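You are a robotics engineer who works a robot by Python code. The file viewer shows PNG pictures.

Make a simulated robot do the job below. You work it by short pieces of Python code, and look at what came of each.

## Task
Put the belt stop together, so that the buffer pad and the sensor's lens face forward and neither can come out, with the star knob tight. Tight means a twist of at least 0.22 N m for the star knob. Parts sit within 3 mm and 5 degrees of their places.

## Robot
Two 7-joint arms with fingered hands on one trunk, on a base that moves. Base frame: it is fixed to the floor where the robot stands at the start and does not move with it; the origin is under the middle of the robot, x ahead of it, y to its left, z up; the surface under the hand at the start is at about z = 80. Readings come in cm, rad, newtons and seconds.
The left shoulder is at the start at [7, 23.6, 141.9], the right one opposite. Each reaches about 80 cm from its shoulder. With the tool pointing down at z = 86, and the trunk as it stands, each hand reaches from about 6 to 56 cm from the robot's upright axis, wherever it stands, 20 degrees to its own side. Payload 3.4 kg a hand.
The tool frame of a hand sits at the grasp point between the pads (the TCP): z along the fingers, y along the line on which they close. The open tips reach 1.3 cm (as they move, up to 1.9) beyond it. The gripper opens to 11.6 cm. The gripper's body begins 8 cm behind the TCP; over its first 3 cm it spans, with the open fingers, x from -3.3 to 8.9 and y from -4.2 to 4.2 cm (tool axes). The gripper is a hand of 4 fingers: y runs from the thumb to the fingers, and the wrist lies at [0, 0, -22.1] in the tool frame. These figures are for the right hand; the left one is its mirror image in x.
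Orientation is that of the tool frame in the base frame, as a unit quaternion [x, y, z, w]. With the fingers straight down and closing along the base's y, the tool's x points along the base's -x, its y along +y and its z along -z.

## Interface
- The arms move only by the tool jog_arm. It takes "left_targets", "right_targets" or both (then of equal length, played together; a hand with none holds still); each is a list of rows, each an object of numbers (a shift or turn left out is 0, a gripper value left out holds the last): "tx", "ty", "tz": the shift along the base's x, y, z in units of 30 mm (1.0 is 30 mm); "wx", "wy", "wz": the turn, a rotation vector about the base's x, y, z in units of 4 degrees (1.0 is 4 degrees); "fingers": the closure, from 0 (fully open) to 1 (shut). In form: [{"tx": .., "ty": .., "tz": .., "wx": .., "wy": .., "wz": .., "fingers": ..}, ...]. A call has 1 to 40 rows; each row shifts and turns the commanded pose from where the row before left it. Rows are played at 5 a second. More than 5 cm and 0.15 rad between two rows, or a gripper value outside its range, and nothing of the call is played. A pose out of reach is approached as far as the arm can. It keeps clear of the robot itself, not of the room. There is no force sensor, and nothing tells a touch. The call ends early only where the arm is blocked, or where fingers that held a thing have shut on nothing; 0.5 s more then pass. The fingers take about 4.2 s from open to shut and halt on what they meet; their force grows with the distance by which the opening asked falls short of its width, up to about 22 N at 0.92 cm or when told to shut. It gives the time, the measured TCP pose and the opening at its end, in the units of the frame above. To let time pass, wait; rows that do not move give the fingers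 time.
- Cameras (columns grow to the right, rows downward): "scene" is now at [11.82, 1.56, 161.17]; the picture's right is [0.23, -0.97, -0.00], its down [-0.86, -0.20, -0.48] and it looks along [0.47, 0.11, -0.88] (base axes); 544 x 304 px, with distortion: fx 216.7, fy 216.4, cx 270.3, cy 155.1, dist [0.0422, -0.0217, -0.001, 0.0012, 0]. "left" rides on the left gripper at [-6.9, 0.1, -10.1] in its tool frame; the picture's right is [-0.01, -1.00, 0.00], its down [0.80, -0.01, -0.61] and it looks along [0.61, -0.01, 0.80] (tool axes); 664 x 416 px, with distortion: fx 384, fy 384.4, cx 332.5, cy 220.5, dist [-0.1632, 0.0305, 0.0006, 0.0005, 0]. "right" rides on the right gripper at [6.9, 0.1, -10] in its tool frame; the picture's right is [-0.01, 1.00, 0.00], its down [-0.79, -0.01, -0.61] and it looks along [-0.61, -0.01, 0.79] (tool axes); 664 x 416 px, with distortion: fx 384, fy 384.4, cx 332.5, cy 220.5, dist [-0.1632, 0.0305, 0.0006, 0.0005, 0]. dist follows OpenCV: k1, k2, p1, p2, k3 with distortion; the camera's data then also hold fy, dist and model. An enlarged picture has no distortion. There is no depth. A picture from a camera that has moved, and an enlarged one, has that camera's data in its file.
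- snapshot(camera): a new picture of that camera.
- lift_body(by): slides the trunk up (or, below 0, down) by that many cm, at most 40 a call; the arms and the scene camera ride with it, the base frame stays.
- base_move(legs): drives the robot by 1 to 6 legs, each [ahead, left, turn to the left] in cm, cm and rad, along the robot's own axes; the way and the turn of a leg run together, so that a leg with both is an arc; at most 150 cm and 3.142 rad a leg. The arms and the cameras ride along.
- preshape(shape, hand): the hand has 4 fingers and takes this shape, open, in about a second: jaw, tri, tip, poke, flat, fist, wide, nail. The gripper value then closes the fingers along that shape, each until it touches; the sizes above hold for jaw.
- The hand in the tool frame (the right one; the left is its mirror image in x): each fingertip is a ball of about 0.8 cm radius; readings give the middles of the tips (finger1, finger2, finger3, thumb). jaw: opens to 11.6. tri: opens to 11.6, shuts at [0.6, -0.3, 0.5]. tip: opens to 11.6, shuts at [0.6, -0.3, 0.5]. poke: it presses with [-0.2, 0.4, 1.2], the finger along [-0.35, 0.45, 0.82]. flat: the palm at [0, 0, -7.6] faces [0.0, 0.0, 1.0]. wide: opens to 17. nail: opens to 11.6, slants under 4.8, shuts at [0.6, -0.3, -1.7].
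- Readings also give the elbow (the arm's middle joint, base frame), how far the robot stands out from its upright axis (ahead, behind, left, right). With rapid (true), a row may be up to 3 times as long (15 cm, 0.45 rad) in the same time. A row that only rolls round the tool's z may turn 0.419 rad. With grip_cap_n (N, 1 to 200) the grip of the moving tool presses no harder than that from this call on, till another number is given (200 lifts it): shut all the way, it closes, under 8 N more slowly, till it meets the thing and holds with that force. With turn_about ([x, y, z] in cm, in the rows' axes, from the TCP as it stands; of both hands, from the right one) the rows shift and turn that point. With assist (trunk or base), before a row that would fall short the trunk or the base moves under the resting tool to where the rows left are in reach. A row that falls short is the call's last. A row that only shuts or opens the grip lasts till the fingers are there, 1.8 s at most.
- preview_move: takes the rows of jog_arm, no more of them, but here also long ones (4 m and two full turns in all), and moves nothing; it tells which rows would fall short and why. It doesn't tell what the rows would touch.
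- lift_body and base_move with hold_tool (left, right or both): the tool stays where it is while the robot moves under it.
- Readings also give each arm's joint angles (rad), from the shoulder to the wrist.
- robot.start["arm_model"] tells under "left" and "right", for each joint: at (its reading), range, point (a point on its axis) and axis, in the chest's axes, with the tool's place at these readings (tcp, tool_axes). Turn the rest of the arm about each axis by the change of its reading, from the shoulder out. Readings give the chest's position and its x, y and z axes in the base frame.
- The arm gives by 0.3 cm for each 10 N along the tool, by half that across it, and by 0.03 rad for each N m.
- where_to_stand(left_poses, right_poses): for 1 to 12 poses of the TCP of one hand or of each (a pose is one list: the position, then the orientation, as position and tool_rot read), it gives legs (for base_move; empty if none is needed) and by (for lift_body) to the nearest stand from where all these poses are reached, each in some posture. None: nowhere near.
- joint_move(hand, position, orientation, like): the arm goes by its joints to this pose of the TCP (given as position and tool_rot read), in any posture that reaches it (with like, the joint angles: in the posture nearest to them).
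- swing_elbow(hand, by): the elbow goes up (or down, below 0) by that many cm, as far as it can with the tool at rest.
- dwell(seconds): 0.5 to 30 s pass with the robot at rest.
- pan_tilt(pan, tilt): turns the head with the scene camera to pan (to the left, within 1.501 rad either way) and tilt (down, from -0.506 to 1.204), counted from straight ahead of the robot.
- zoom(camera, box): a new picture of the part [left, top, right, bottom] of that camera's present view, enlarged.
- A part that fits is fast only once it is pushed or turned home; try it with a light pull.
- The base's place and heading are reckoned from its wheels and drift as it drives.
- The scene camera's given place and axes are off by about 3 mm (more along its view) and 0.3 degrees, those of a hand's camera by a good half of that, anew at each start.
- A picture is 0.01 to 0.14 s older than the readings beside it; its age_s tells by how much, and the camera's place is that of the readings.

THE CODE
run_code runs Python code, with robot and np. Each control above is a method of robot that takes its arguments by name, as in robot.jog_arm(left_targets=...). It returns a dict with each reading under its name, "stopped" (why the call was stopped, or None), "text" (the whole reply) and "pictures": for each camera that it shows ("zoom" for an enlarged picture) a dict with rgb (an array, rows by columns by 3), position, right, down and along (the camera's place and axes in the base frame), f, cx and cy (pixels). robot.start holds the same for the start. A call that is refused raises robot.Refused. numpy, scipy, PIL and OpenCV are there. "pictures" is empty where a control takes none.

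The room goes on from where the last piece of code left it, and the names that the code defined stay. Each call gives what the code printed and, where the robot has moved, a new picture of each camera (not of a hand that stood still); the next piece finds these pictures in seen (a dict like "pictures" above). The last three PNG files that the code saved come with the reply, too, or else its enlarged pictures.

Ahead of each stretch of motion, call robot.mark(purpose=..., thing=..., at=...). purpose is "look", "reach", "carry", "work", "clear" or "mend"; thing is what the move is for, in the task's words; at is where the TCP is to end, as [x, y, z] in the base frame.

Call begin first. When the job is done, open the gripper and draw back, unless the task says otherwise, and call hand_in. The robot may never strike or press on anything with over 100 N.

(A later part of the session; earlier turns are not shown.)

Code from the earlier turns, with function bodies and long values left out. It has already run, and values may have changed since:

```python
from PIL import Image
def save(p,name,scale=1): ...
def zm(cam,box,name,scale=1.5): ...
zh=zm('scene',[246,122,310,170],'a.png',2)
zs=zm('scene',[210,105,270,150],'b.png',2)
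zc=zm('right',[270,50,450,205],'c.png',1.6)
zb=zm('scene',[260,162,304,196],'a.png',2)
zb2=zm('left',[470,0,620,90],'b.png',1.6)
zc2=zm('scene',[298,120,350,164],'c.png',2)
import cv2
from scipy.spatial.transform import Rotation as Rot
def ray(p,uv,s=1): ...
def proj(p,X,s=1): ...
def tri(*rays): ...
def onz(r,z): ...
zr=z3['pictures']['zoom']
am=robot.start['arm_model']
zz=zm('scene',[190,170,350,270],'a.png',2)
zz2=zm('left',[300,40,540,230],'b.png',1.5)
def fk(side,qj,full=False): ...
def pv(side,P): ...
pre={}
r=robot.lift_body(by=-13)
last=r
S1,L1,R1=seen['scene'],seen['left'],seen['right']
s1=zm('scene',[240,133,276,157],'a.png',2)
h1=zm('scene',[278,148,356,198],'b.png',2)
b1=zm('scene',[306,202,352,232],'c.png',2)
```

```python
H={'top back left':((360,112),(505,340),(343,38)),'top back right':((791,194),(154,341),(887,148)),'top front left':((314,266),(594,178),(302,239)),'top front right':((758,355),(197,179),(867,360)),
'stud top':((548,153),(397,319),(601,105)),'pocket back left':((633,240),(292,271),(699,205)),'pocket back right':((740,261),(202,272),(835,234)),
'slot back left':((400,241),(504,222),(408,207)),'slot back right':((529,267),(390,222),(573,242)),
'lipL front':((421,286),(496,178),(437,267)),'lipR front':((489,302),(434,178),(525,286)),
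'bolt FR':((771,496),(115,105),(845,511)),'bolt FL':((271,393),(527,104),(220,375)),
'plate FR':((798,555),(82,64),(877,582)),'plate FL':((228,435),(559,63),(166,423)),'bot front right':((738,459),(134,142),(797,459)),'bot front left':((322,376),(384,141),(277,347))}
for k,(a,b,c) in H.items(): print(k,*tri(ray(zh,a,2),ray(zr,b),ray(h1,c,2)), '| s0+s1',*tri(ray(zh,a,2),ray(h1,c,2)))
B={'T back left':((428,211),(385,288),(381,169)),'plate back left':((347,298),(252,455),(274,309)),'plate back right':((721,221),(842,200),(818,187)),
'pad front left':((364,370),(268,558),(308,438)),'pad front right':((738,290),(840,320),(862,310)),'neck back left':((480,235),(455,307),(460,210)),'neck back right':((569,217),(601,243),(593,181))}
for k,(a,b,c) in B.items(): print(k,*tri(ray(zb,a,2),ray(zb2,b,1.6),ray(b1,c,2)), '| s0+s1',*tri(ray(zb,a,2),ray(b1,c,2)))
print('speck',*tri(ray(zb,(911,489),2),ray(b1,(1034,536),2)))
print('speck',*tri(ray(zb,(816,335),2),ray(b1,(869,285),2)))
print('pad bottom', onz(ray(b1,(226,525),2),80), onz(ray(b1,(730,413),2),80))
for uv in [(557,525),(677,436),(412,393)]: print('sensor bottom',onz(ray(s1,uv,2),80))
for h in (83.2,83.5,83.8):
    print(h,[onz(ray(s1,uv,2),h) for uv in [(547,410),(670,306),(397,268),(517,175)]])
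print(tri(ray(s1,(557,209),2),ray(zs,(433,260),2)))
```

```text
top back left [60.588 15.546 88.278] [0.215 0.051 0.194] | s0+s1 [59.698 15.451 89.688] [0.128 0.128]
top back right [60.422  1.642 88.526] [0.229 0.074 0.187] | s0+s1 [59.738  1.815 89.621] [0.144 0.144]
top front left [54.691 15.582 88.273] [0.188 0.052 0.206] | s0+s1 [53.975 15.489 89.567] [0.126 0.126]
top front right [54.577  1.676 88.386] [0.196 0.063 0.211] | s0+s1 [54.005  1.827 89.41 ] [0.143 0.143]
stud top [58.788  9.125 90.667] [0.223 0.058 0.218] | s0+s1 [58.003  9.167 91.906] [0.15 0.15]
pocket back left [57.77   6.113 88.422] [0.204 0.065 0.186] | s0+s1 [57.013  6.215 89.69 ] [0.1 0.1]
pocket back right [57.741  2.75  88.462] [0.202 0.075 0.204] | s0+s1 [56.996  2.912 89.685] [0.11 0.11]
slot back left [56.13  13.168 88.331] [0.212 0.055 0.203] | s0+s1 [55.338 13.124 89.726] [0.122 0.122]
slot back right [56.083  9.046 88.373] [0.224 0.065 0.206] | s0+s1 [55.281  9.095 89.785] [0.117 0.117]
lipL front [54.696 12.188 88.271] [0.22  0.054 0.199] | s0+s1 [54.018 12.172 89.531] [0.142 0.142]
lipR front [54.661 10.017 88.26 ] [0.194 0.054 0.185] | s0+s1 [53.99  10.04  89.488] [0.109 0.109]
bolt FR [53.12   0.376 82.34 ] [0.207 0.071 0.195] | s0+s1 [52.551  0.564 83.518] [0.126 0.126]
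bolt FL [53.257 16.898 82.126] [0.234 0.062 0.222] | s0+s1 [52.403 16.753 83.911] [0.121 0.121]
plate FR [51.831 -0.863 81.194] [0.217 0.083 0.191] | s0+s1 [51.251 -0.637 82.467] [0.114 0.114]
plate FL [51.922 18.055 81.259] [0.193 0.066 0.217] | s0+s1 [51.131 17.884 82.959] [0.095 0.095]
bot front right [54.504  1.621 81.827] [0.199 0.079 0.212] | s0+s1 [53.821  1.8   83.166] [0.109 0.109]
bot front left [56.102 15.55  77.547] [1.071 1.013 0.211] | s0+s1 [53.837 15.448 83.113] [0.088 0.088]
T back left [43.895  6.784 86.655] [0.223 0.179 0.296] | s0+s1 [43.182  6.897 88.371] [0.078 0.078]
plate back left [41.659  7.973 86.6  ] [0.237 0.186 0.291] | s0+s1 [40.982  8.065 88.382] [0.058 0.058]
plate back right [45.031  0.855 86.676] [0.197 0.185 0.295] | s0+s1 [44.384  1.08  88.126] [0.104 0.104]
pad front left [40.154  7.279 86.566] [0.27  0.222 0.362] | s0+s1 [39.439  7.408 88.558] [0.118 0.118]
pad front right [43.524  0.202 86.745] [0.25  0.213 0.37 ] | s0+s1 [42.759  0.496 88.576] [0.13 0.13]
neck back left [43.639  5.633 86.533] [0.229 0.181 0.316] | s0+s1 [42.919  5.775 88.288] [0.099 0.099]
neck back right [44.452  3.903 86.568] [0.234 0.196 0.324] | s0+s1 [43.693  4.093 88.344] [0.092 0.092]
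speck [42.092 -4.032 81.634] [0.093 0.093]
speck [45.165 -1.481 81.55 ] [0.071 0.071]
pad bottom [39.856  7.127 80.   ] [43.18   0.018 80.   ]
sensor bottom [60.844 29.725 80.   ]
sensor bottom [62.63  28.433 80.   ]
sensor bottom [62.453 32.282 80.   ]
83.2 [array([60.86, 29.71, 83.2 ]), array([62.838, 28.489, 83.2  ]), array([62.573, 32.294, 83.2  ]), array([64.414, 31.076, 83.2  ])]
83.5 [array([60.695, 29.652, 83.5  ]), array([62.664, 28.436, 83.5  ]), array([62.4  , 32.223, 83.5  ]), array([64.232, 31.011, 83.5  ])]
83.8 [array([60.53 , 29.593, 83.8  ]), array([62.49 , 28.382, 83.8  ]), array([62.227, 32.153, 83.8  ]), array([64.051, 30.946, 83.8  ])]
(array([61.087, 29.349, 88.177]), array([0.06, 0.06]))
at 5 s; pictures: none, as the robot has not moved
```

```python
from scipy.spatial.transform import Slerp
Q0=Rot.from_quat([0,1,0,0])
def yawR(deg): return Rot.from_euler('z',deg,degrees=True)*Q0
def pose(side,r=None):
    r=r or last
    return np.array(r[side+'_position'],float),Rot.from_quat(r[side+'_tool_rot'])
def rounded(pts,rad=3.0):
    pts=[np.array(p,float) for p in pts]; out=[pts[0]]
    for i in range(1,len(pts)-1):
        a,b,c=pts[i-1],pts[i],pts[i+1]
        la,lc=np.linalg.norm(a-b),np.linalg.norm(c-b); rr=min(rad,la/2,lc/2)
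        p0=b+(a-b)/la*rr; p2=b+(c-b)/lc*rr
        for t in np.linspace(0,1,12): out.append((1-t)**2*p0+2*t*(1-t)*b+t*t*p2)
    out.append(pts[-1]); return np.array(out)
def mkrows(p0,R0,way,R1=None,f0=None,f1=None,n=None,step=2.0,rad=3.0,rwin=(0,1),fwin=(0,1)):
    P=rounded([p0]+list(way),rad); s=np.r_[0,np.cumsum(np.linalg.norm(np.diff(P,axis=0),axis=1))]
    R1=R0 if R1 is None else R1
    rv=(R1*R0.inv()).as_rotvec()
    if n is None: n=int(max(2,np.ceil(s[-1]/step*1.25),np.ceil(np.linalg.norm(rv)/0.085/(rwin[1]-rwin[0]))))
    t=np.linspace(0,1,n+1); ease=lambda t:0.5*t+0.5*(t*t*(3-2*t))
    u=ease(t); X=np.stack([np.interp(u*s[-1],s,P[:,k]) for k in range(3)],1)
    w=ease(np.clip((t-rwin[0])/(rwin[1]-rwin[0]),0,1)); rows=[]
    for i in range(1,n+1):
        d=(X[i]-X[i-1])/3; a=np.degrees(rv*(w[i]-w[i-1]))/4
        row=dict(tx=float(d[0]),ty=float(d[1]),tz=float(d[2]),wx=float(a[0]),wy=float(a[1]),wz=float(a[2]))
        if f1 is not None: row['fingers']=float(f1 if f0 is None else f0+(f1-f0)*np.clip((t[i]-fwin[0])/(fwin[1]-fwin[0]),0,1))
        rows.append(row)
    return rows
log=[]
def show(r,sides=('left','right')):
    print('t',r['t'],'stopped',r['stopped'])
    for s in sides:
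        p,R=pose(s,r); e=(R*Q0.inv()).as_euler('zyx',degrees=True)
        print(s,p,'yaw/ry/rx',e,'w',r[s+'_grip_width'],r[s+'_shape'],'\n  tips',r[s+'_fingertips'],'\n  q',r[s+'_joint angles'],'elbow',r[s+'_elbow'])
    print('  out',r['stands out'],'chest',r['chest position'])
def jog(**kw):
    global last
    last=robot.jog_arm(**kw); log.append(last)
    show(last,[s for s in ('left','right') if s+'_targets' in kw]); return last
robot.mark(purpose="reach",thing="sensor",at=[62.2,29.8,85.3])
last=robot.preshape(shape='tri',hand='left'); show(last,['left'])
pl,Rl=pose('left'); pr,Rr=pose('right')
rl=mkrows(pl,Rl,[[62.6,29.8,92.5]],yawR(-32.7),0,0.55,n=13)
rr=mkrows(pr,Rr,[[60.5,-12.5,95]],yawR(0),0,0.2,n=13)
print(robot.preview_move(left_targets=rl,right_targets=rr)['text'])
jog(left_targets=rl,right_targets=rr);
```

```text
t 5.6 stopped None
left [55.25 38.3  96.12] yaw/ry/rx [ 0.115  0.114 -0.115] w 11.59 tri 
  tips [[-1.89, 6.57, 0.48], [1.91, 6.58, 0.55], [1.9, -6.58, 0.55], [-1.86, -6.64, 0.54]] 
  q [0.7, 0.925, -0.895, 1.99, -2.042, 1.689, -0.709] elbow [33.04, 59.63, 116.01]
  out [60.2, 26.3, 51.7, 38.0] chest [13.67, 15.56, 128.79]
every row is in reach
left fingertips at the last pose, as now bent (base frame): [[67.7, 34.3, 92.0], [64.5, 36.3, 92.0], [57.4, 25.2, 92.0], [60.6, 23.2, 92.0]]
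right fingertips at the last pose, as now bent (base frame): [[58.5, -6.0, 94.5], [62.3, -6.0, 94.6], [62.3, -19.2, 94.5], [58.5, -19.2, 94.5]]
t 9.5 stopped None
left [62.56 29.69 92.42] yaw/ry/rx [-32.773   0.155   0.285] w 5.13 tri 
  tips [[-1.96, 3.39, 0.45], [1.88, 3.38, 0.52], [1.87, -3.41, 0.45], [-1.93, -3.38, 0.49]] 
  q [0.904, 0.539, -1.107, 1.548, -2.136, 1.63, -1.286] elbow [40.37, 50.75, 114.5]
right [ 60.4  -12.5   94.95] yaw/ry/rx [ 0.229  0.229 -0.   ] w 9.26 jaw 
  tips [[1.92, 5.44, 0.4], [-1.86, 5.44, 0.46], [-1.95, -5.56, 0.44], [2.01, -5.4, 0.49]] 
  q [0.735, 0.915, -0.862, 1.744, 1.105, -1.639, -0.935] elbow [34.13, -28.67, 116.52]
  out [57.9, 26.3, 43.0, 51.7] chest [13.71, 15.21, 128.75]
at 10 s; pictures: scene, right, left
```

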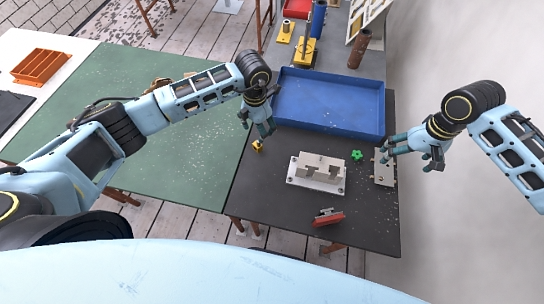

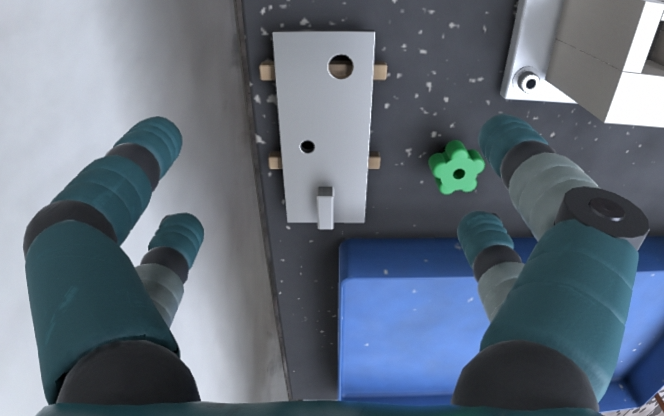

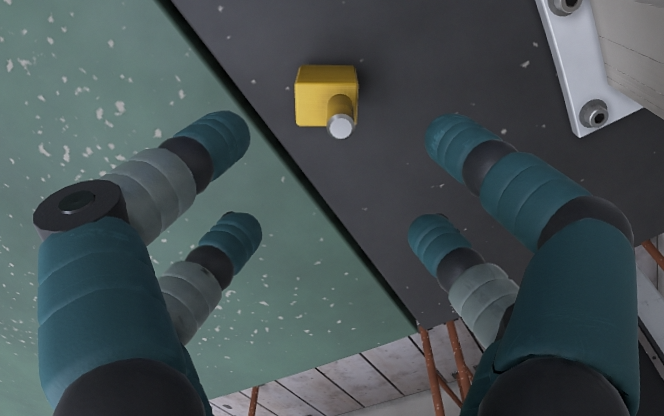

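```python
L2=seen['left'];R2=seen['right'];S2=seen['scene']; st2=last
sL=zm('left',[272,58,382,145],'a.png',1.5)
hL=zm('left',[520,0,664,145],'b.png',1.5)
hR=zm('right',[490,0,664,135],'c.png',1.5)
print(L2['position'],sL['f'])
```

```text
[ 68.45  25.99 102.35] 1726.6
at 10 s; pictures: a.png, b.png, c.png
```

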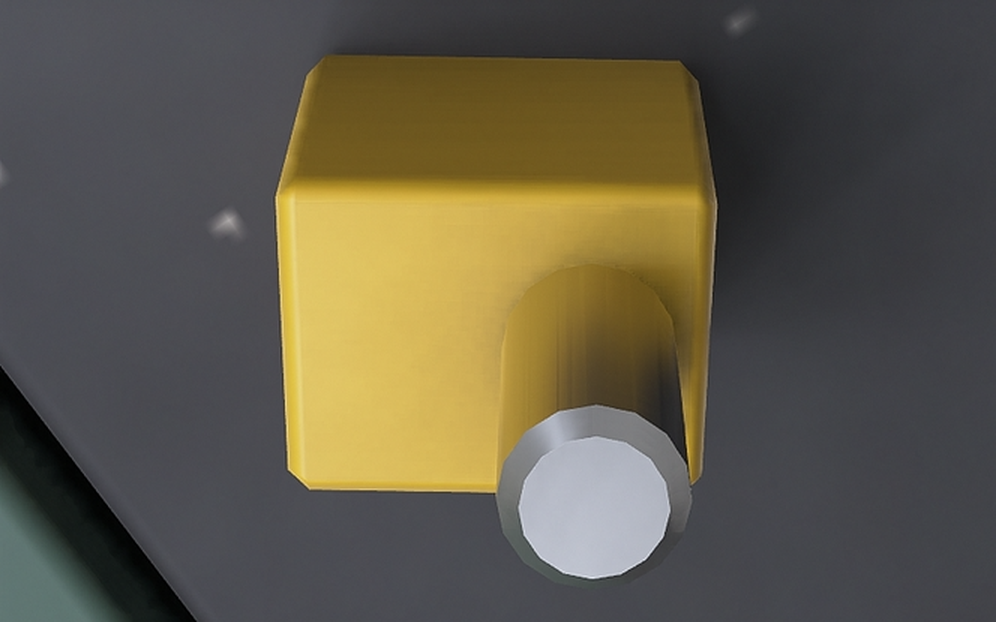

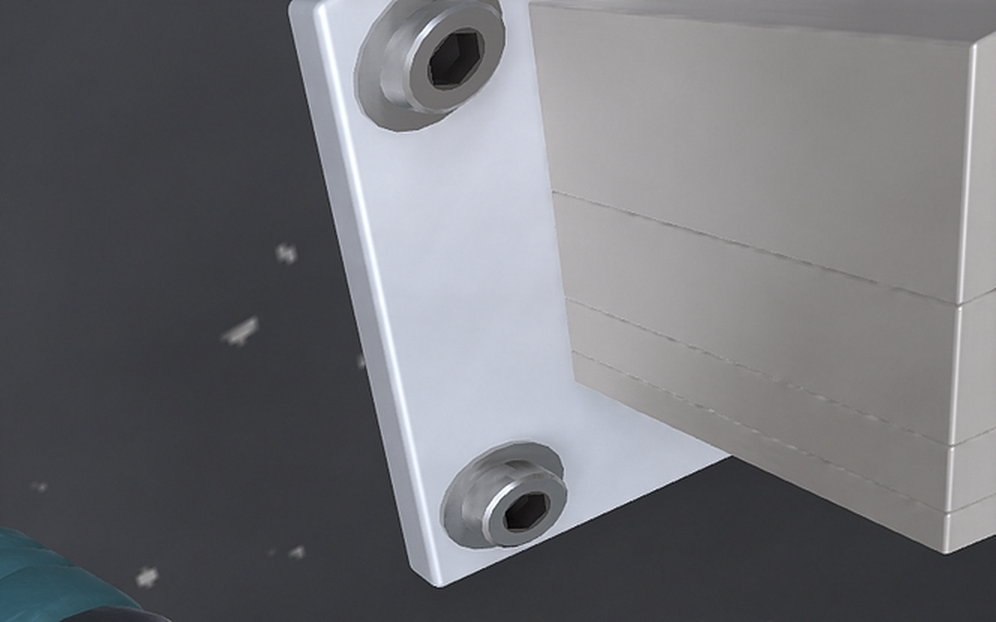

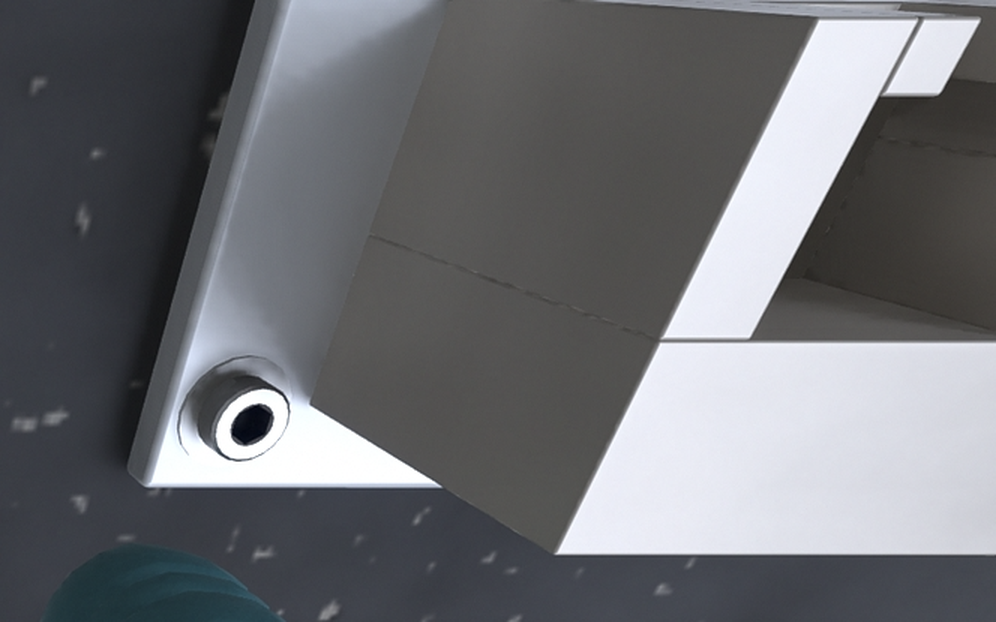

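```python
print('plug top',*tri(ray(s1,(557,209),2),ray(sL,(594,507),1.5)))
print('speck',*tri(ray(s1,(351,216),2),ray(sL,(226,224),1.5)))
print('speck',*tri(ray(s1,(818,255),2),ray(sL,(740,21),1.5)))
for a,b in [((397,268),(289,490)),((547,410),(703,496)),((670,306),(717,190)),((517,175),(276,184))]: print('top corner',*tri(ray(s1,a,2),ray(sL,b,1.5)))
for uv in [(327,55),(680,60)]: print(onz(ray(sL,uv,1.5),80.1))
for uv in [(276,200),(288,470),(717,205),(703,470),(310,490),(495,492)]: print(onz(ray(sL,uv,1.5),83.3))
print('FL top',*tri(ray(h1,(302,239),2),ray(hL,(946,554),1.5)))
print('BL top',*tri(ray(h1,(343,38),2),ray(hL,(974,42),1.5)))
print('FL bot',*tri(ray(h1,(277,347),2),ray(hL,(576,381),1.5)))
print('FR top',*tri(ray(h1,(867,360),2),ray(hR,(817,17),1.5)))
print('BR top',*tri(ray(h1,(887,148),2),ray(hR,(555,554),1.5)))
print('pocket BR top',*tri(ray(h1,(835,234),2),ray(hR,(751,340),1.5)))
print('pocket BR bot',*tri(ray(h1,(796,290),2),ray(hR,(805,278),1.5)))
print('pocket FR top',*tri(ray(h1,(824,323),2),ray(hR,(883,96),1.5)))
```

```text
plug top [62.203 29.666 86.178] [0.111 0.111]
speck [64.025 32.674 81.591] [0.84 0.84]
speck [63.785 27.025 83.707] [0.394 0.394]
top corner [62.486 32.195 83.321] [0.069 0.069]
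top corner [60.749 29.539 83.381] [0.134 0.134]
top corner [62.726 28.302 83.392] [0.151 0.151]
top corner [64.415 30.982 83.167] [0.099 0.099]
[64.397 30.699 80.1  ]
[62.827 28.262 80.1  ]
[64.35  30.913 83.3  ]
[62.617 32.04  83.3  ]
[62.621 28.214 83.3  ]
[60.914 29.311 83.3  ]
[62.392 31.99  83.3  ]
[61.615 30.776 83.3  ]
FL top [54.635 15.407 88.076] [0.108 0.108]
BL top [60.587 15.364 88.07 ] [0.108 0.108]
FL bot [54.66  15.367 81.131] [0.081 0.081]
FR top [54.506  1.537 88.049] [0.014 0.014]
BR top [60.445  1.48  88.105] [0.022 0.022]
pocket BR top [57.731  2.581 88.115] [0.002 0.002]
pocket BR bot [56.811  3.286 87.334] [0.405 0.405]
pocket FR top [55.227  2.648 88.099] [0.015 0.015]
at 10 s; pictures: none, as the robot has not moved
```

```python
pl,Rl=pose('left')
jog(left_targets=mkrows(pl,Rl,[[61.9,30.1,88.6]],yawR(-32.9),0.55,0.8,n=5));
```

```text
t 11.1 stopped None
left [62.02 30.06 88.72] yaw/ry/rx [-32.63   -0.078  -0.142] w 2.29 tri 
  tips [[-1.88, 1.8, 0.47], [1.9, 1.83, 0.41], [1.85, -1.76, 0.4], [-1.88, -2.07, 0.52]] 
  q [0.85, 0.548, -1.136, 1.511, -2.168, 1.538, -1.307] elbow [39.52, 50.89, 113.52]
  out [57.4, 26.3, 43.1, 51.6] chest [13.7, 15.2, 128.75]
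at 11 s; pictures: scene, left
```

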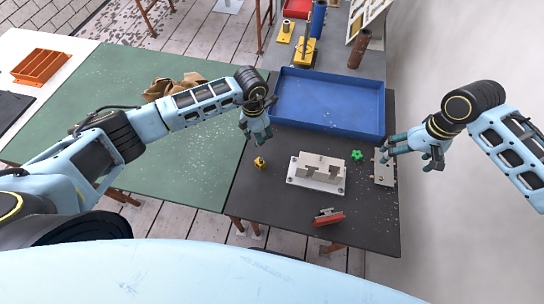

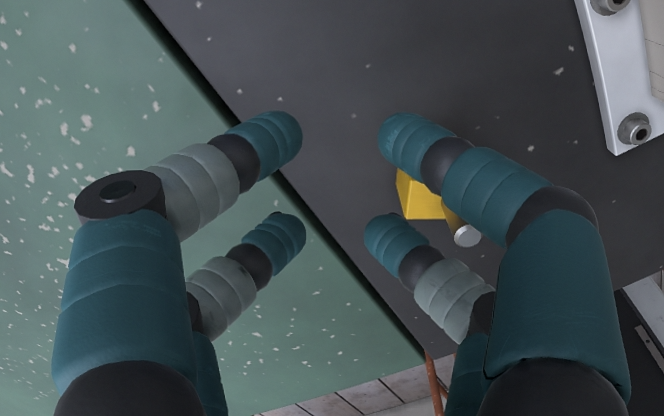

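```python
L3=seen['left'];S3=seen['scene']; st3=last
s3=zm('scene',[242,150,278,174],'a.png',2)
sL3=zm('left',[375,150,505,260],'b.png',1.5)
o3=zm('scene',[230,125,410,235],'c.png',2)
print('plug', onz(ray(L3,(467,236)),86.2))
```

```text
plug [56.052 27.145 86.2  ]
at 11 s; pictures: a.png, b.png, c.png
```

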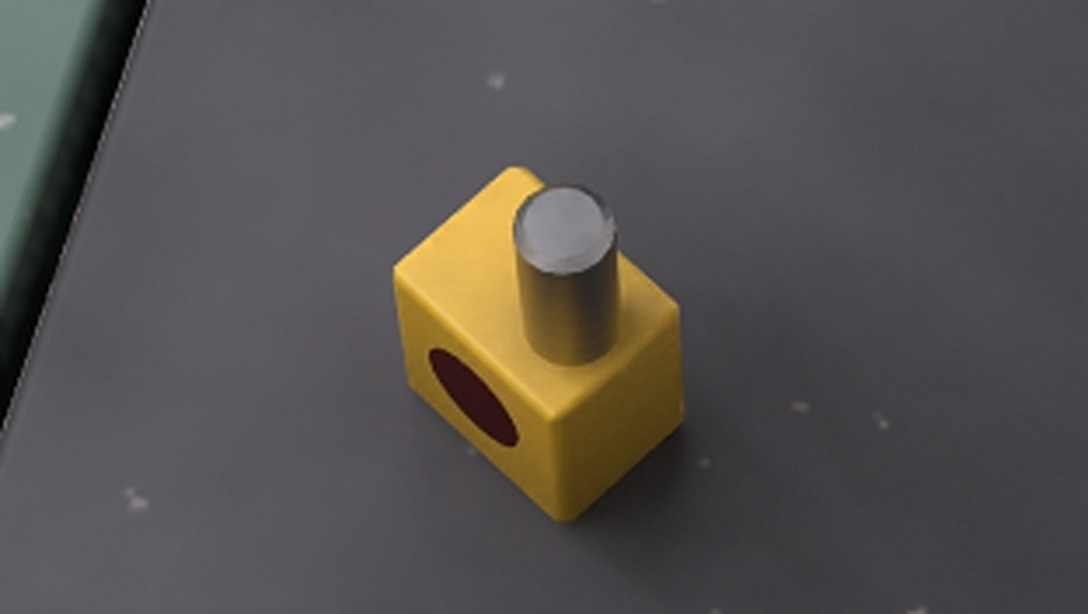

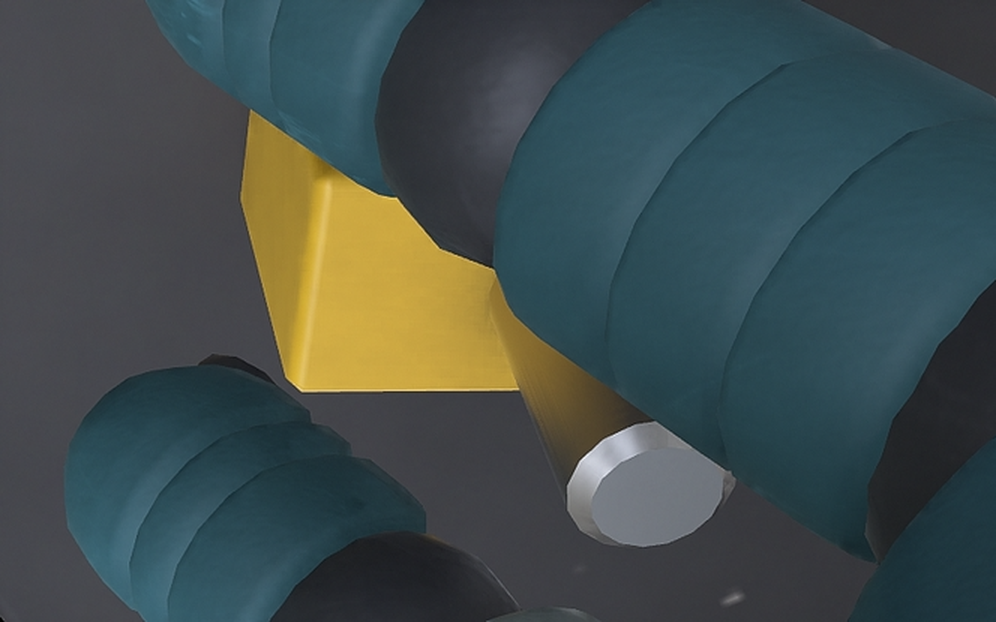

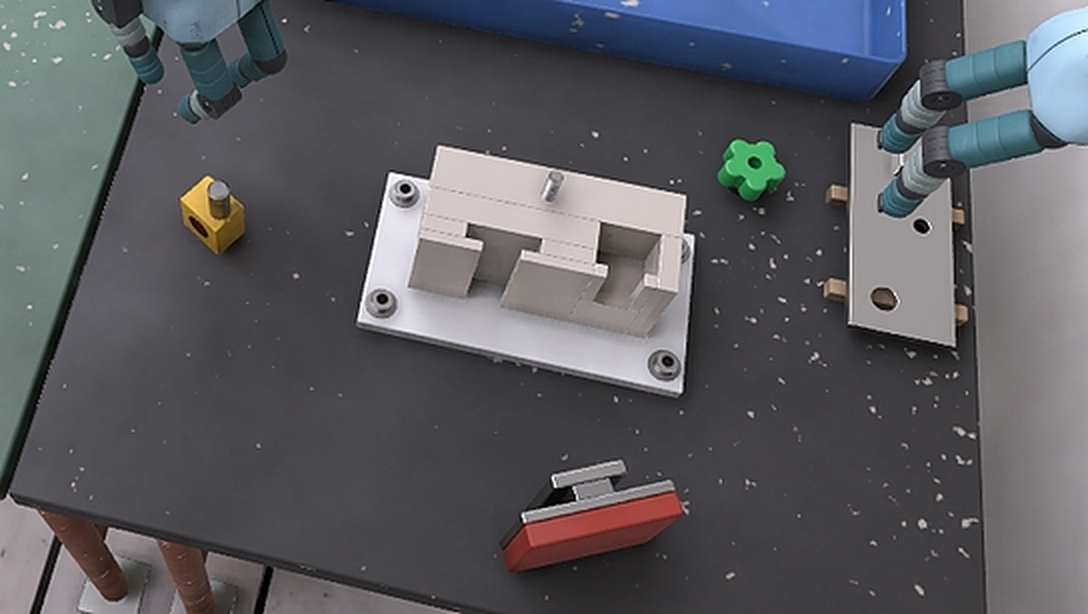

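```python
X,e=tri(ray(s3,(565,224),2),ray(sL3,(658,495),1.5)); print(X,e, onz(ray(sL3,(658,495),1.5),86.2))
a=onz(ray(sL3,(302,391),1.5),83.3); b=onz(ray(sL3,(519,390),1.5),83.3); print('yaw',np.degrees(np.arctan2(*(a-b)[1::-1]))-90)
plug=onz(ray(sL3,(658,495),1.5),86.2)
Rg=yawR(-32.9); tgt=np.r_[plug[:2],84.9]-Rg.apply([-1.89,-0.05,0.5]); print(tgt)
robot.mark(purpose="reach",thing="sensor",at=tgt.tolist())
pl,Rl=pose('left')
jog(left_targets=mkrows(pl,Rl,[[tgt[0],tgt[1],88.8],tgt],Rg,step=1.5,rad=1.2));
g1=zm('left',[240,40,440,190],'a.png',1.5)
g1s=zm('scene',[236,140,288,176],'b.png',2)
```

```text
[55.877 27.153 86.201] [0.089 0.089] [55.894 27.065 86.2  ]
yaw -31.944841522610865
[54.334 28.133 85.4  ]
t 13.6 stopped None
left [54.16 28.16 85.39] yaw/ry/rx [-33.245  -0.22   -0.066] w 2.34 tri 
  tips [[-1.9, 1.93, 0.5], [1.85, 1.95, 0.4], [1.95, -1.9, 0.5], [-1.88, -2.07, 0.52]] 
  q [0.693, 0.62, -1.194, 1.758, -2.283, 1.504, -1.131] elbow [36.21, 52.89, 111.28]
  out [52.0, 26.3, 44.4, 51.6] chest [13.72, 15.46, 129.11]
at 14 s; pictures: scene, left, a.png, b.png
```

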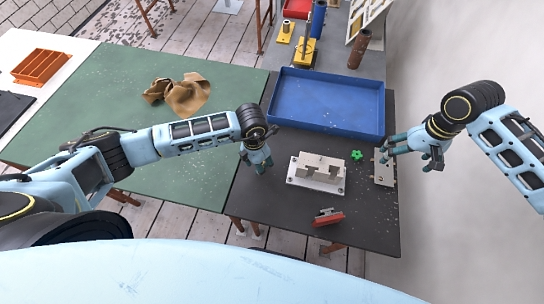

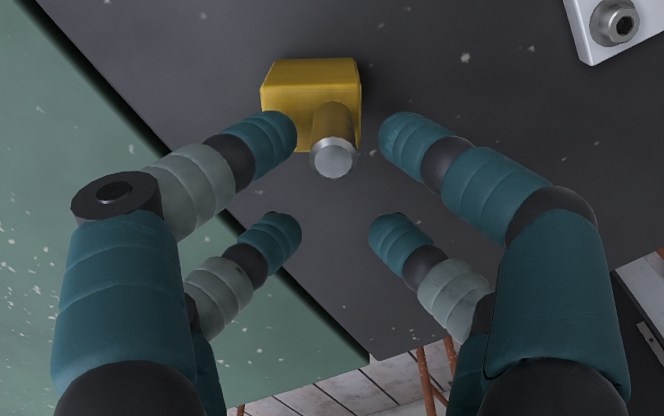

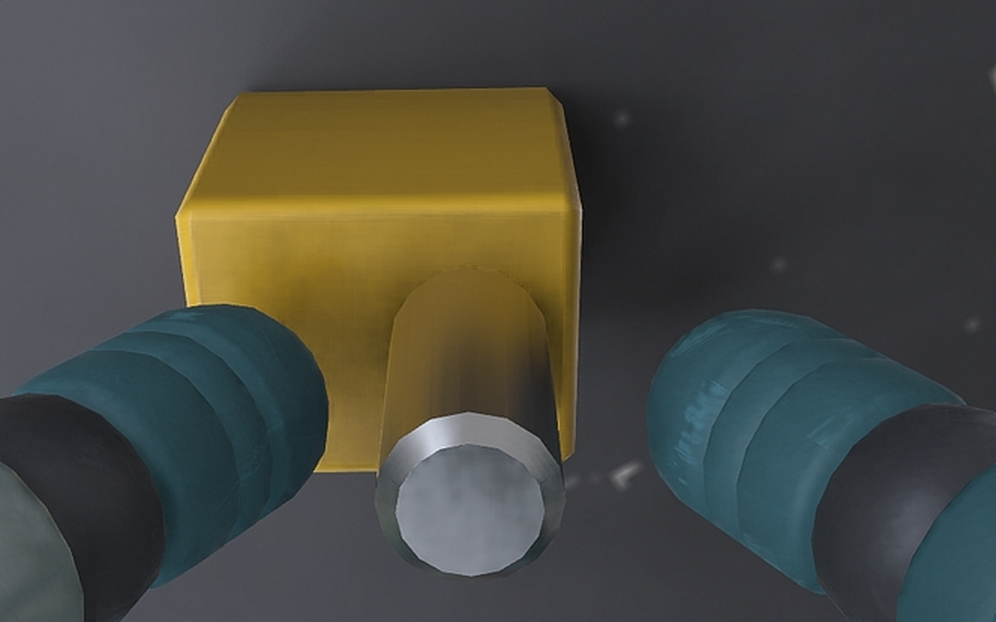

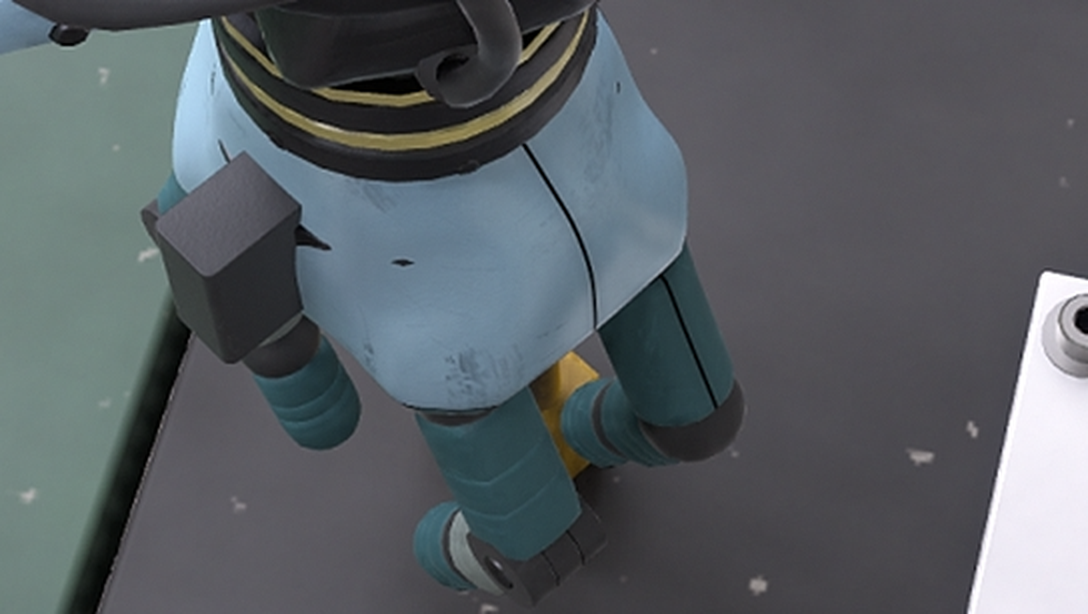

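```python
pl,Rl=pose('left')
tips=pl+Rl.apply(last['left_fingertips']); print(tips); print(proj(g1,tips,1.5))
X,e=tri(ray(s3,(565,224),2),ray(sL3,(658,495),1.5),ray(g1,(470,510),1.5)); print(X,e)
X2,e=tri(ray(sL3,(658,495),1.5),ray(g1,(470,510),1.5)); print(X2,e)
P=onz(ray(g1,(470,510),1.5),86.2); print(P, Rl.inv().apply(np.r_[P[:2],84.9]-pl), proj(g1,np.r_[P[:2],84.9],1.5))
for uv in [(240,93),(546,87)]: print(onz(ray(g1,uv,1.5),80.1))
for uv in [(176,216),(582,208),(575,455),(320,471)]: print(Rl.inv().apply(onz(ray(g1,uv,1.5),83.25)-pl))
print(Rl.inv().apply(onz(ray(g1,(468,264),1.5),83.3)-pl))
```

```text
[[56.809 28.732 84.899]
 [53.683 30.805 84.985]
 [51.489 27.639 84.88 ]
 [54.599 25.398 84.875]]
[[202.989 442.863]
 [238.786 828.747]
 [663.395 833.219]
 [731.868 449.456]]
[55.851 27.094 86.18 ] [0.151 0.033 0.123]
[55.736 27.047 86.011] [0.03 0.03]
[55.841 26.965 86.2  ] [-2.059 -0.079  0.498] [[469.639 426.303]]
[58.011 28.172 80.1  ]
[56.482 25.679 80.1  ]
[-3.054  2.262  2.154]
[-3.155 -0.961  2.151]
[-1.01  -1.025  2.143]
[-0.828  1.224  2.145]
[-2.714 -0.063  2.1  ]
at 14 s; pictures: none, as the robot has not moved
```

```python
def overlay(p,name,s=1.5,pts=(),lines=(),circles=()):
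    im=np.array(Image.fromarray(p['rgb']).resize((int(p['rgb'].shape[1]*s),int(p['rgb'].shape[0]*s)),Image.LANCZOS)).copy()
    I=lambda u:(int(round(u[0]*16)),int(round(u[1]*16)))
    for X in pts: cv2.circle(im,I(proj(p,X,s)[0]),40,(255,0,255),-1,cv2.LINE_AA,4)
    for L in lines:
        U=proj(p,L,s)
        for a,b in zip(U[:-1],U[1:]): cv2.line(im,I(a),I(b),(0,255,0),1,cv2.LINE_AA,4)
    for X,rr in circles:
        d=X-p['position']; d/=np.linalg.norm(d); u=np.cross(d,[0.3,0.5,0.1]); u/=np.linalg.norm(u); v=np.cross(d,u)
        U=proj(p,[X+rr*(np.cos(t)*u+np.sin(t)*v) for t in np.linspace(0,2*np.pi,40)],s)
        for a,b in zip(U[:-1],U[1:]): cv2.line(im,I(a),I(b),(255,0,0),1,cv2.LINE_AA,4)
    Image.fromarray(im).save(name)
g2=zm('left',[200,85,480,290],'a.png',1.5)
overlay(g2,'a.png',1.5,pts=tips,circles=[(t,0.8) for t in tips])
overlay(g1s,'b.png',2,pts=tips,circles=[(t,0.8) for t in tips])
pr,Rr=pose('right'); tr=pr+Rr.apply(last['right_fingertips'])
g3=zm('scene',[372,125,428,170],'c.png',2)
overlay(g3,'c.png',2,pts=tr,circles=[(t,0.8) for t in tr])
```

```text
at 14 s; pictures: a.png, b.png, c.png
```

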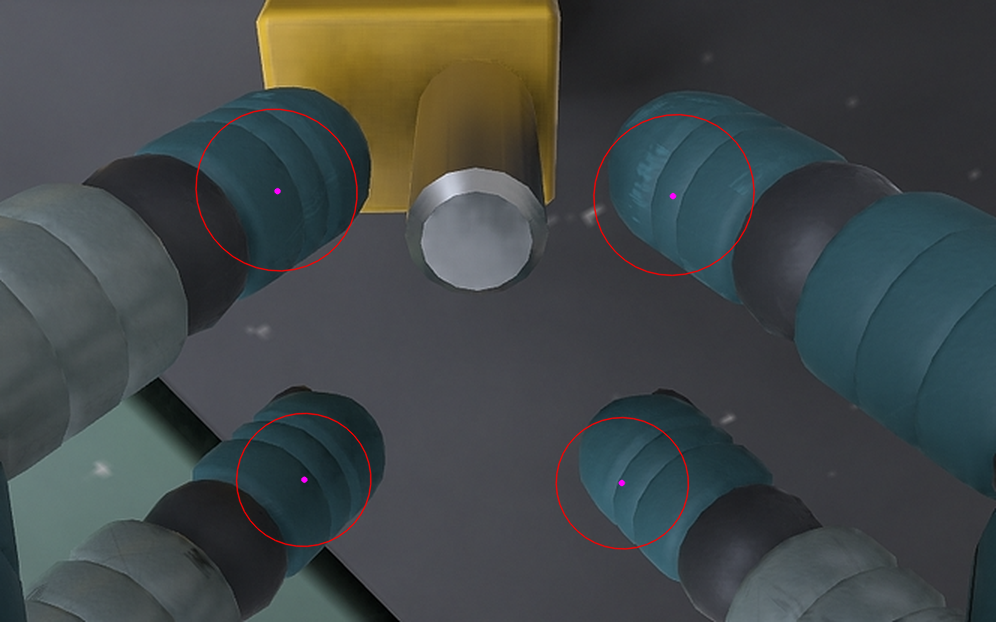

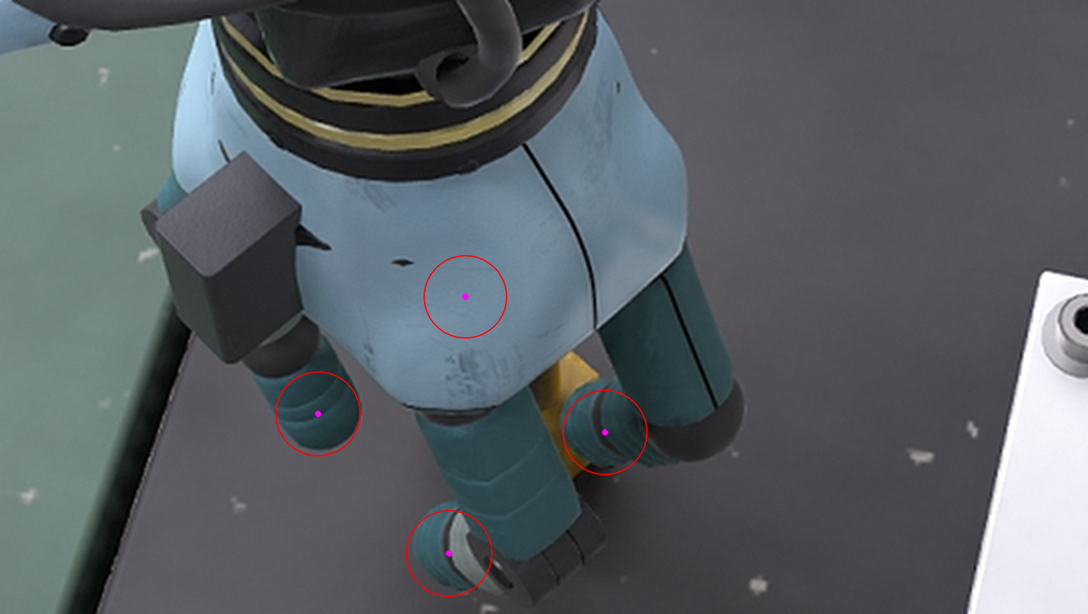

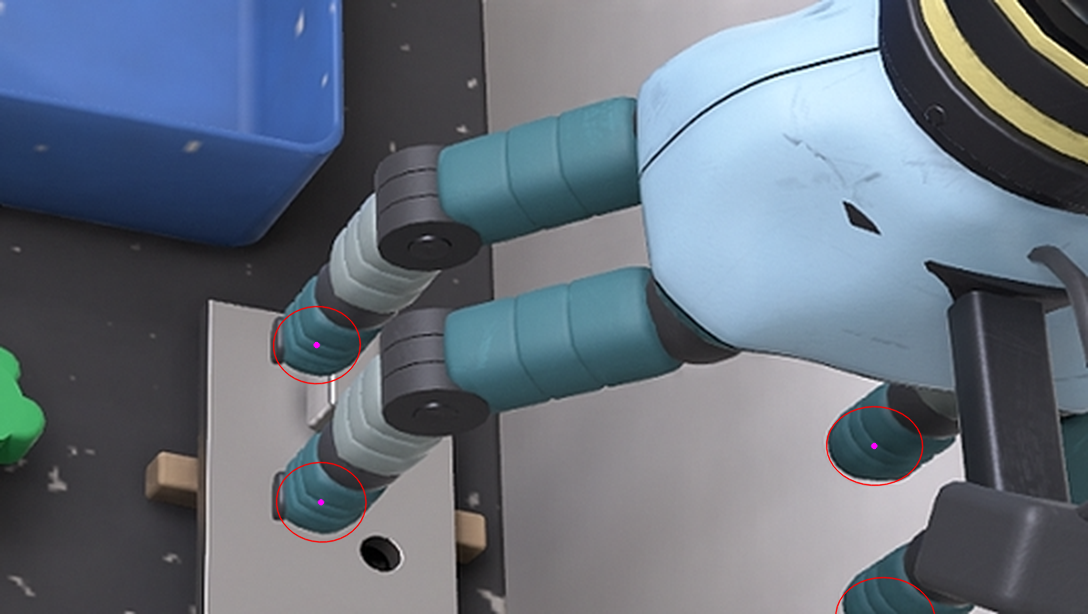

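```python
st_g1=last
jog(left_targets=[dict(fingers=1.0)],grip_cap_n=12);
g4=zm('left',[240,40,440,190],'a.png',1.5)
```

```text
t 15.2 stopped None
left [54.13 28.18 85.39] yaw/ry/rx [-33.135  -0.11   -0.033] w 0.7 tri 
  tips [[-1.91, 1.24, 0.38], [1.91, 0.48, 0.25], [1.96, -0.49, 0.34], [-1.89, -1.05, 0.32]] 
  q [0.691, 0.621, -1.194, 1.759, -2.283, 1.504, -1.129] elbow [36.21, 52.89, 111.28]
  out [52.0, 26.3, 44.5, 51.6] chest [13.72, 15.46, 129.11]
at 15 s; pictures: scene, left, a.png
```

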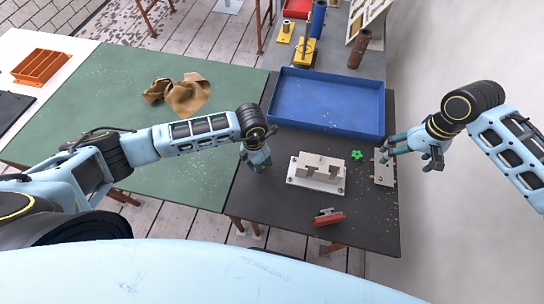

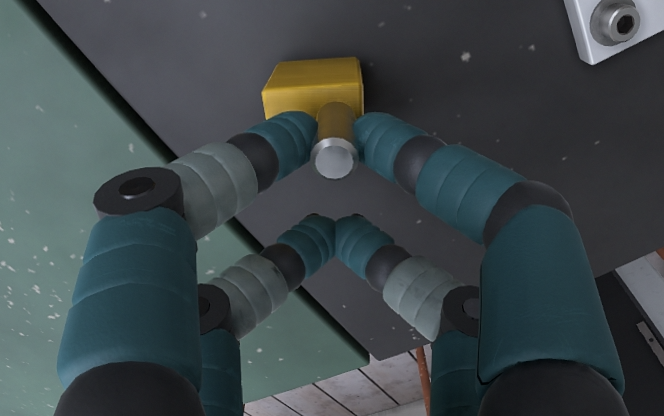

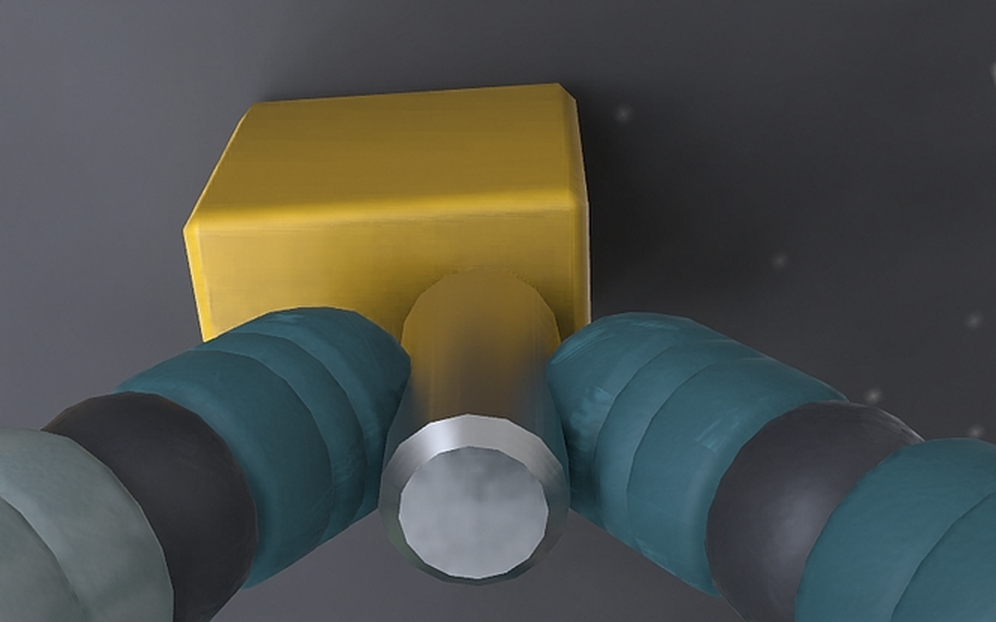

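```python
st_g4=last
robot.mark(purpose="carry",thing="sensor",at=[54.4,3.85,90.2])
pl,Rl=pose('left')
rows=mkrows(pl,Rl,[[pl[0],pl[1],97],[54.4,3.85,97],[54.4,3.85,94.8]],yawR(-4.7),step=2.0,rad=4,rwin=(0.2,0.85))
print(len(rows),robot.preview_move(left_targets=rows)['text'])
jog(left_targets=rows);
g5=zm('left',[240,40,440,190],'a.png',1.5)
g5s=zm('scene',[296,140,360,190],'b.png',2)
g5r=zm('right',[520,0,664,135],'c.png',1.5)
```

```text
23 every row is in reach
left fingertips at the last pose, as now bent (base frame): [[56.5, 4.9, 94.4], [52.6, 4.5, 94.5], [52.6, 3.5, 94.5], [56.3, 2.6, 94.4]]
t 20.3 stopped None
left [54.56  3.68 94.78] yaw/ry/rx [-4.586 -0.234  0.105] w 0.7 tri 
  tips [[-1.91, 1.24, 0.38], [1.91, 0.48, 0.25], [1.96, -0.49, 0.34], [-1.89, -1.05, 0.32]] 
  q [1.005, -0.152, -1.3, 1.246, -2.224, 1.689, -0.375] elbow [43.15, 32.48, 114.93]
  out [52.0, 26.3, 29.4, 51.7] chest [13.71, 15.19, 128.89]
at 20 s; pictures: scene, left, a.png, b.png, c.png
```

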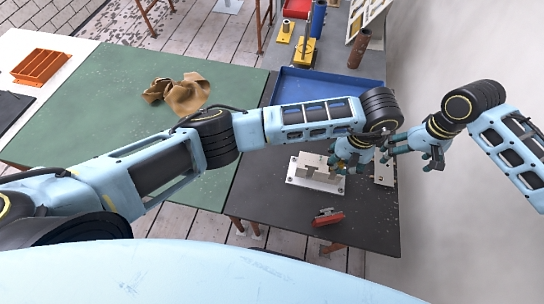

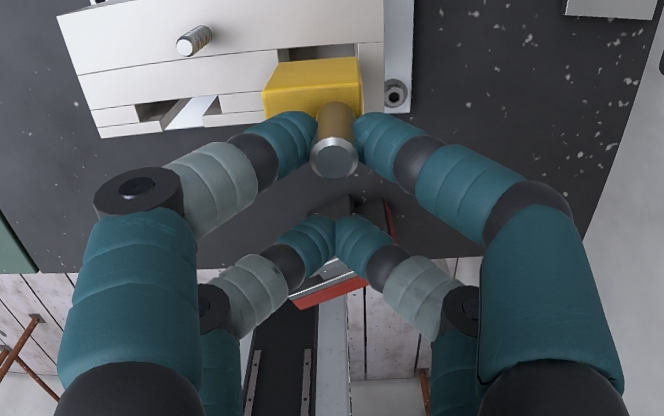

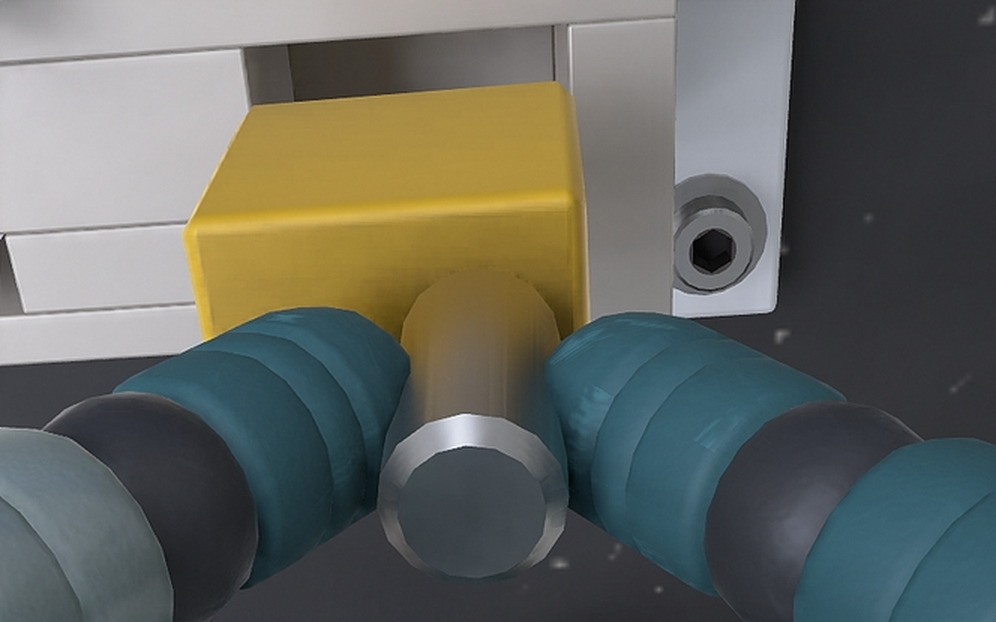

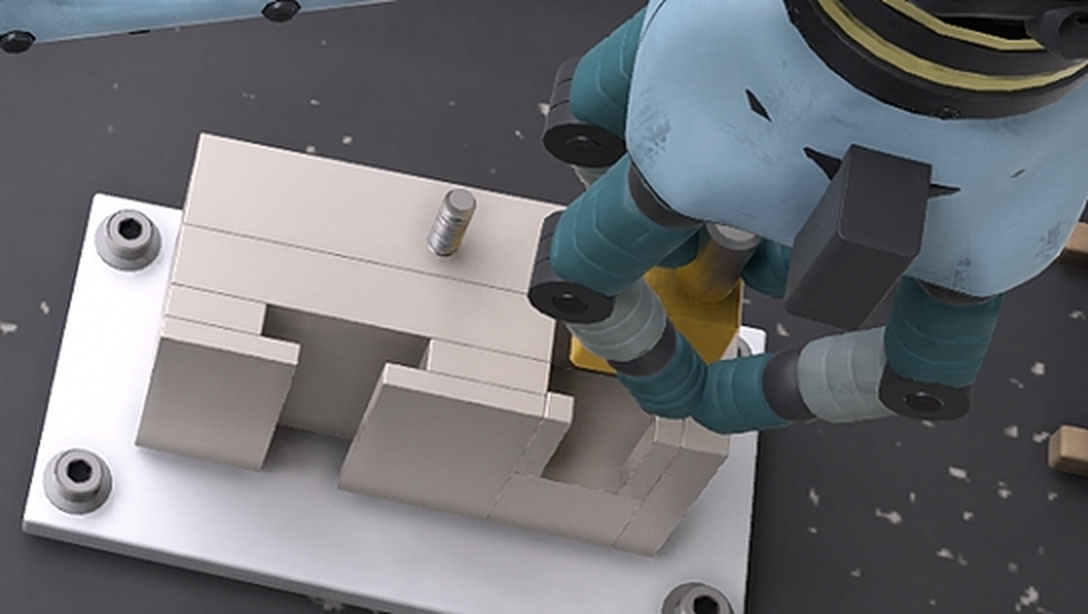

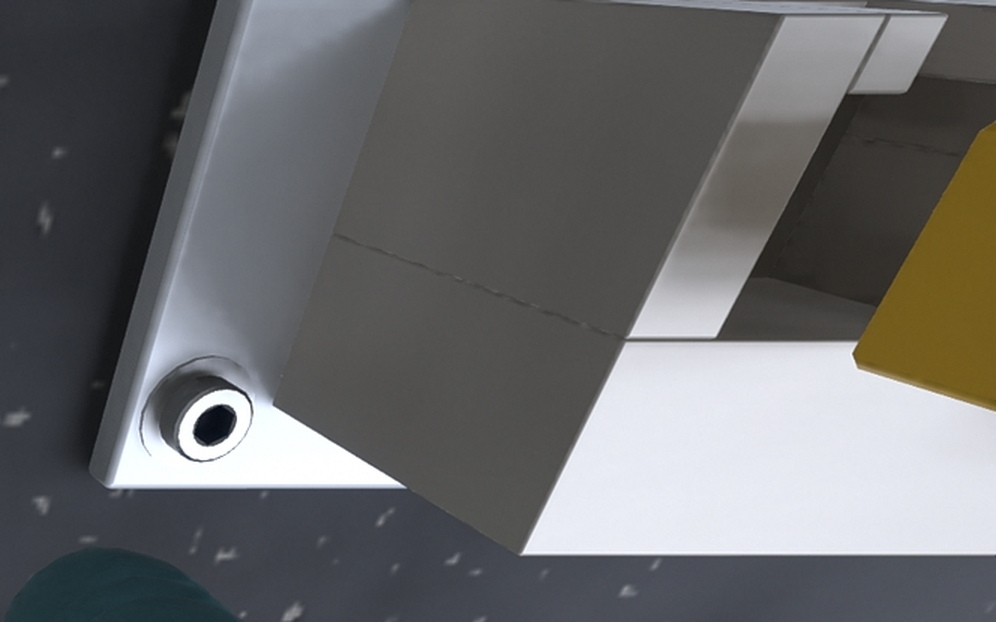

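```python
st5=last; L5=seen['left']
zb_=80.1+(94.78-85.39)
A=onz(ray(g5,(253,105),1.5),zb_); Bq=onz(ray(g5,(555,81),1.5),zb_)
PA=onz(ray(g5,(244,47),1.5),88.1); PB=onz(ray(g5,(568,24),1.5),88.1)
ang=lambda a,b: np.degrees(np.arctan2(*(a-b)[1::-1]))-90
print('sensor',A,Bq,(A+Bq)/2,ang(A,Bq),np.linalg.norm(A-Bq))
print('pocket',PA,PB,(PA+PB)/2,ang(PA,PB),np.linalg.norm(PA-PB))
print('tri pocket BR',*tri(ray(g5,(568,24),1.5),ray(g5r,(718,340),1.5)))
print('tri sensor BR',*tri(ray(g5,(555,81),1.5),ray(g5r,(858,367),1.5)))
print('pocket bottom BR',*tri(ray(g5,(568,24),1.5),ray(g5r,(718,340),1.5)), [onz(ray(g5r,(768,277),1.5),h) for h in (84.6,84.8,85.0)])
t5=zm('left',[50,0,290,145],'a.png',1.6)
t5b=zm('left',[120,75,250,140],'b.png',1.6)
```

```text
sensor [57.808  5.508 89.49 ] [57.818  2.613 89.49 ] [57.813  4.061 89.49 ] 0.20181774802718166 2.8949937385759665
pocket [58.038  5.725 88.1  ] [58.018  2.41  88.1  ] [58.028  4.068 88.1  ] -0.336379116390475 3.31538231212451
tri pocket BR [57.904  2.462 88.091] [0.123 0.123]
tri sensor BR [57.781  2.675 89.795] [0.119 0.119]
pocket bottom BR [57.904  2.462 88.091] [0.123 0.123] [array([57.795,  5.828, 84.6  ]), array([57.755,  5.651, 84.8  ]), array([57.716,  5.473, 85.   ])]
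at 20 s; pictures: a.png, b.png
```

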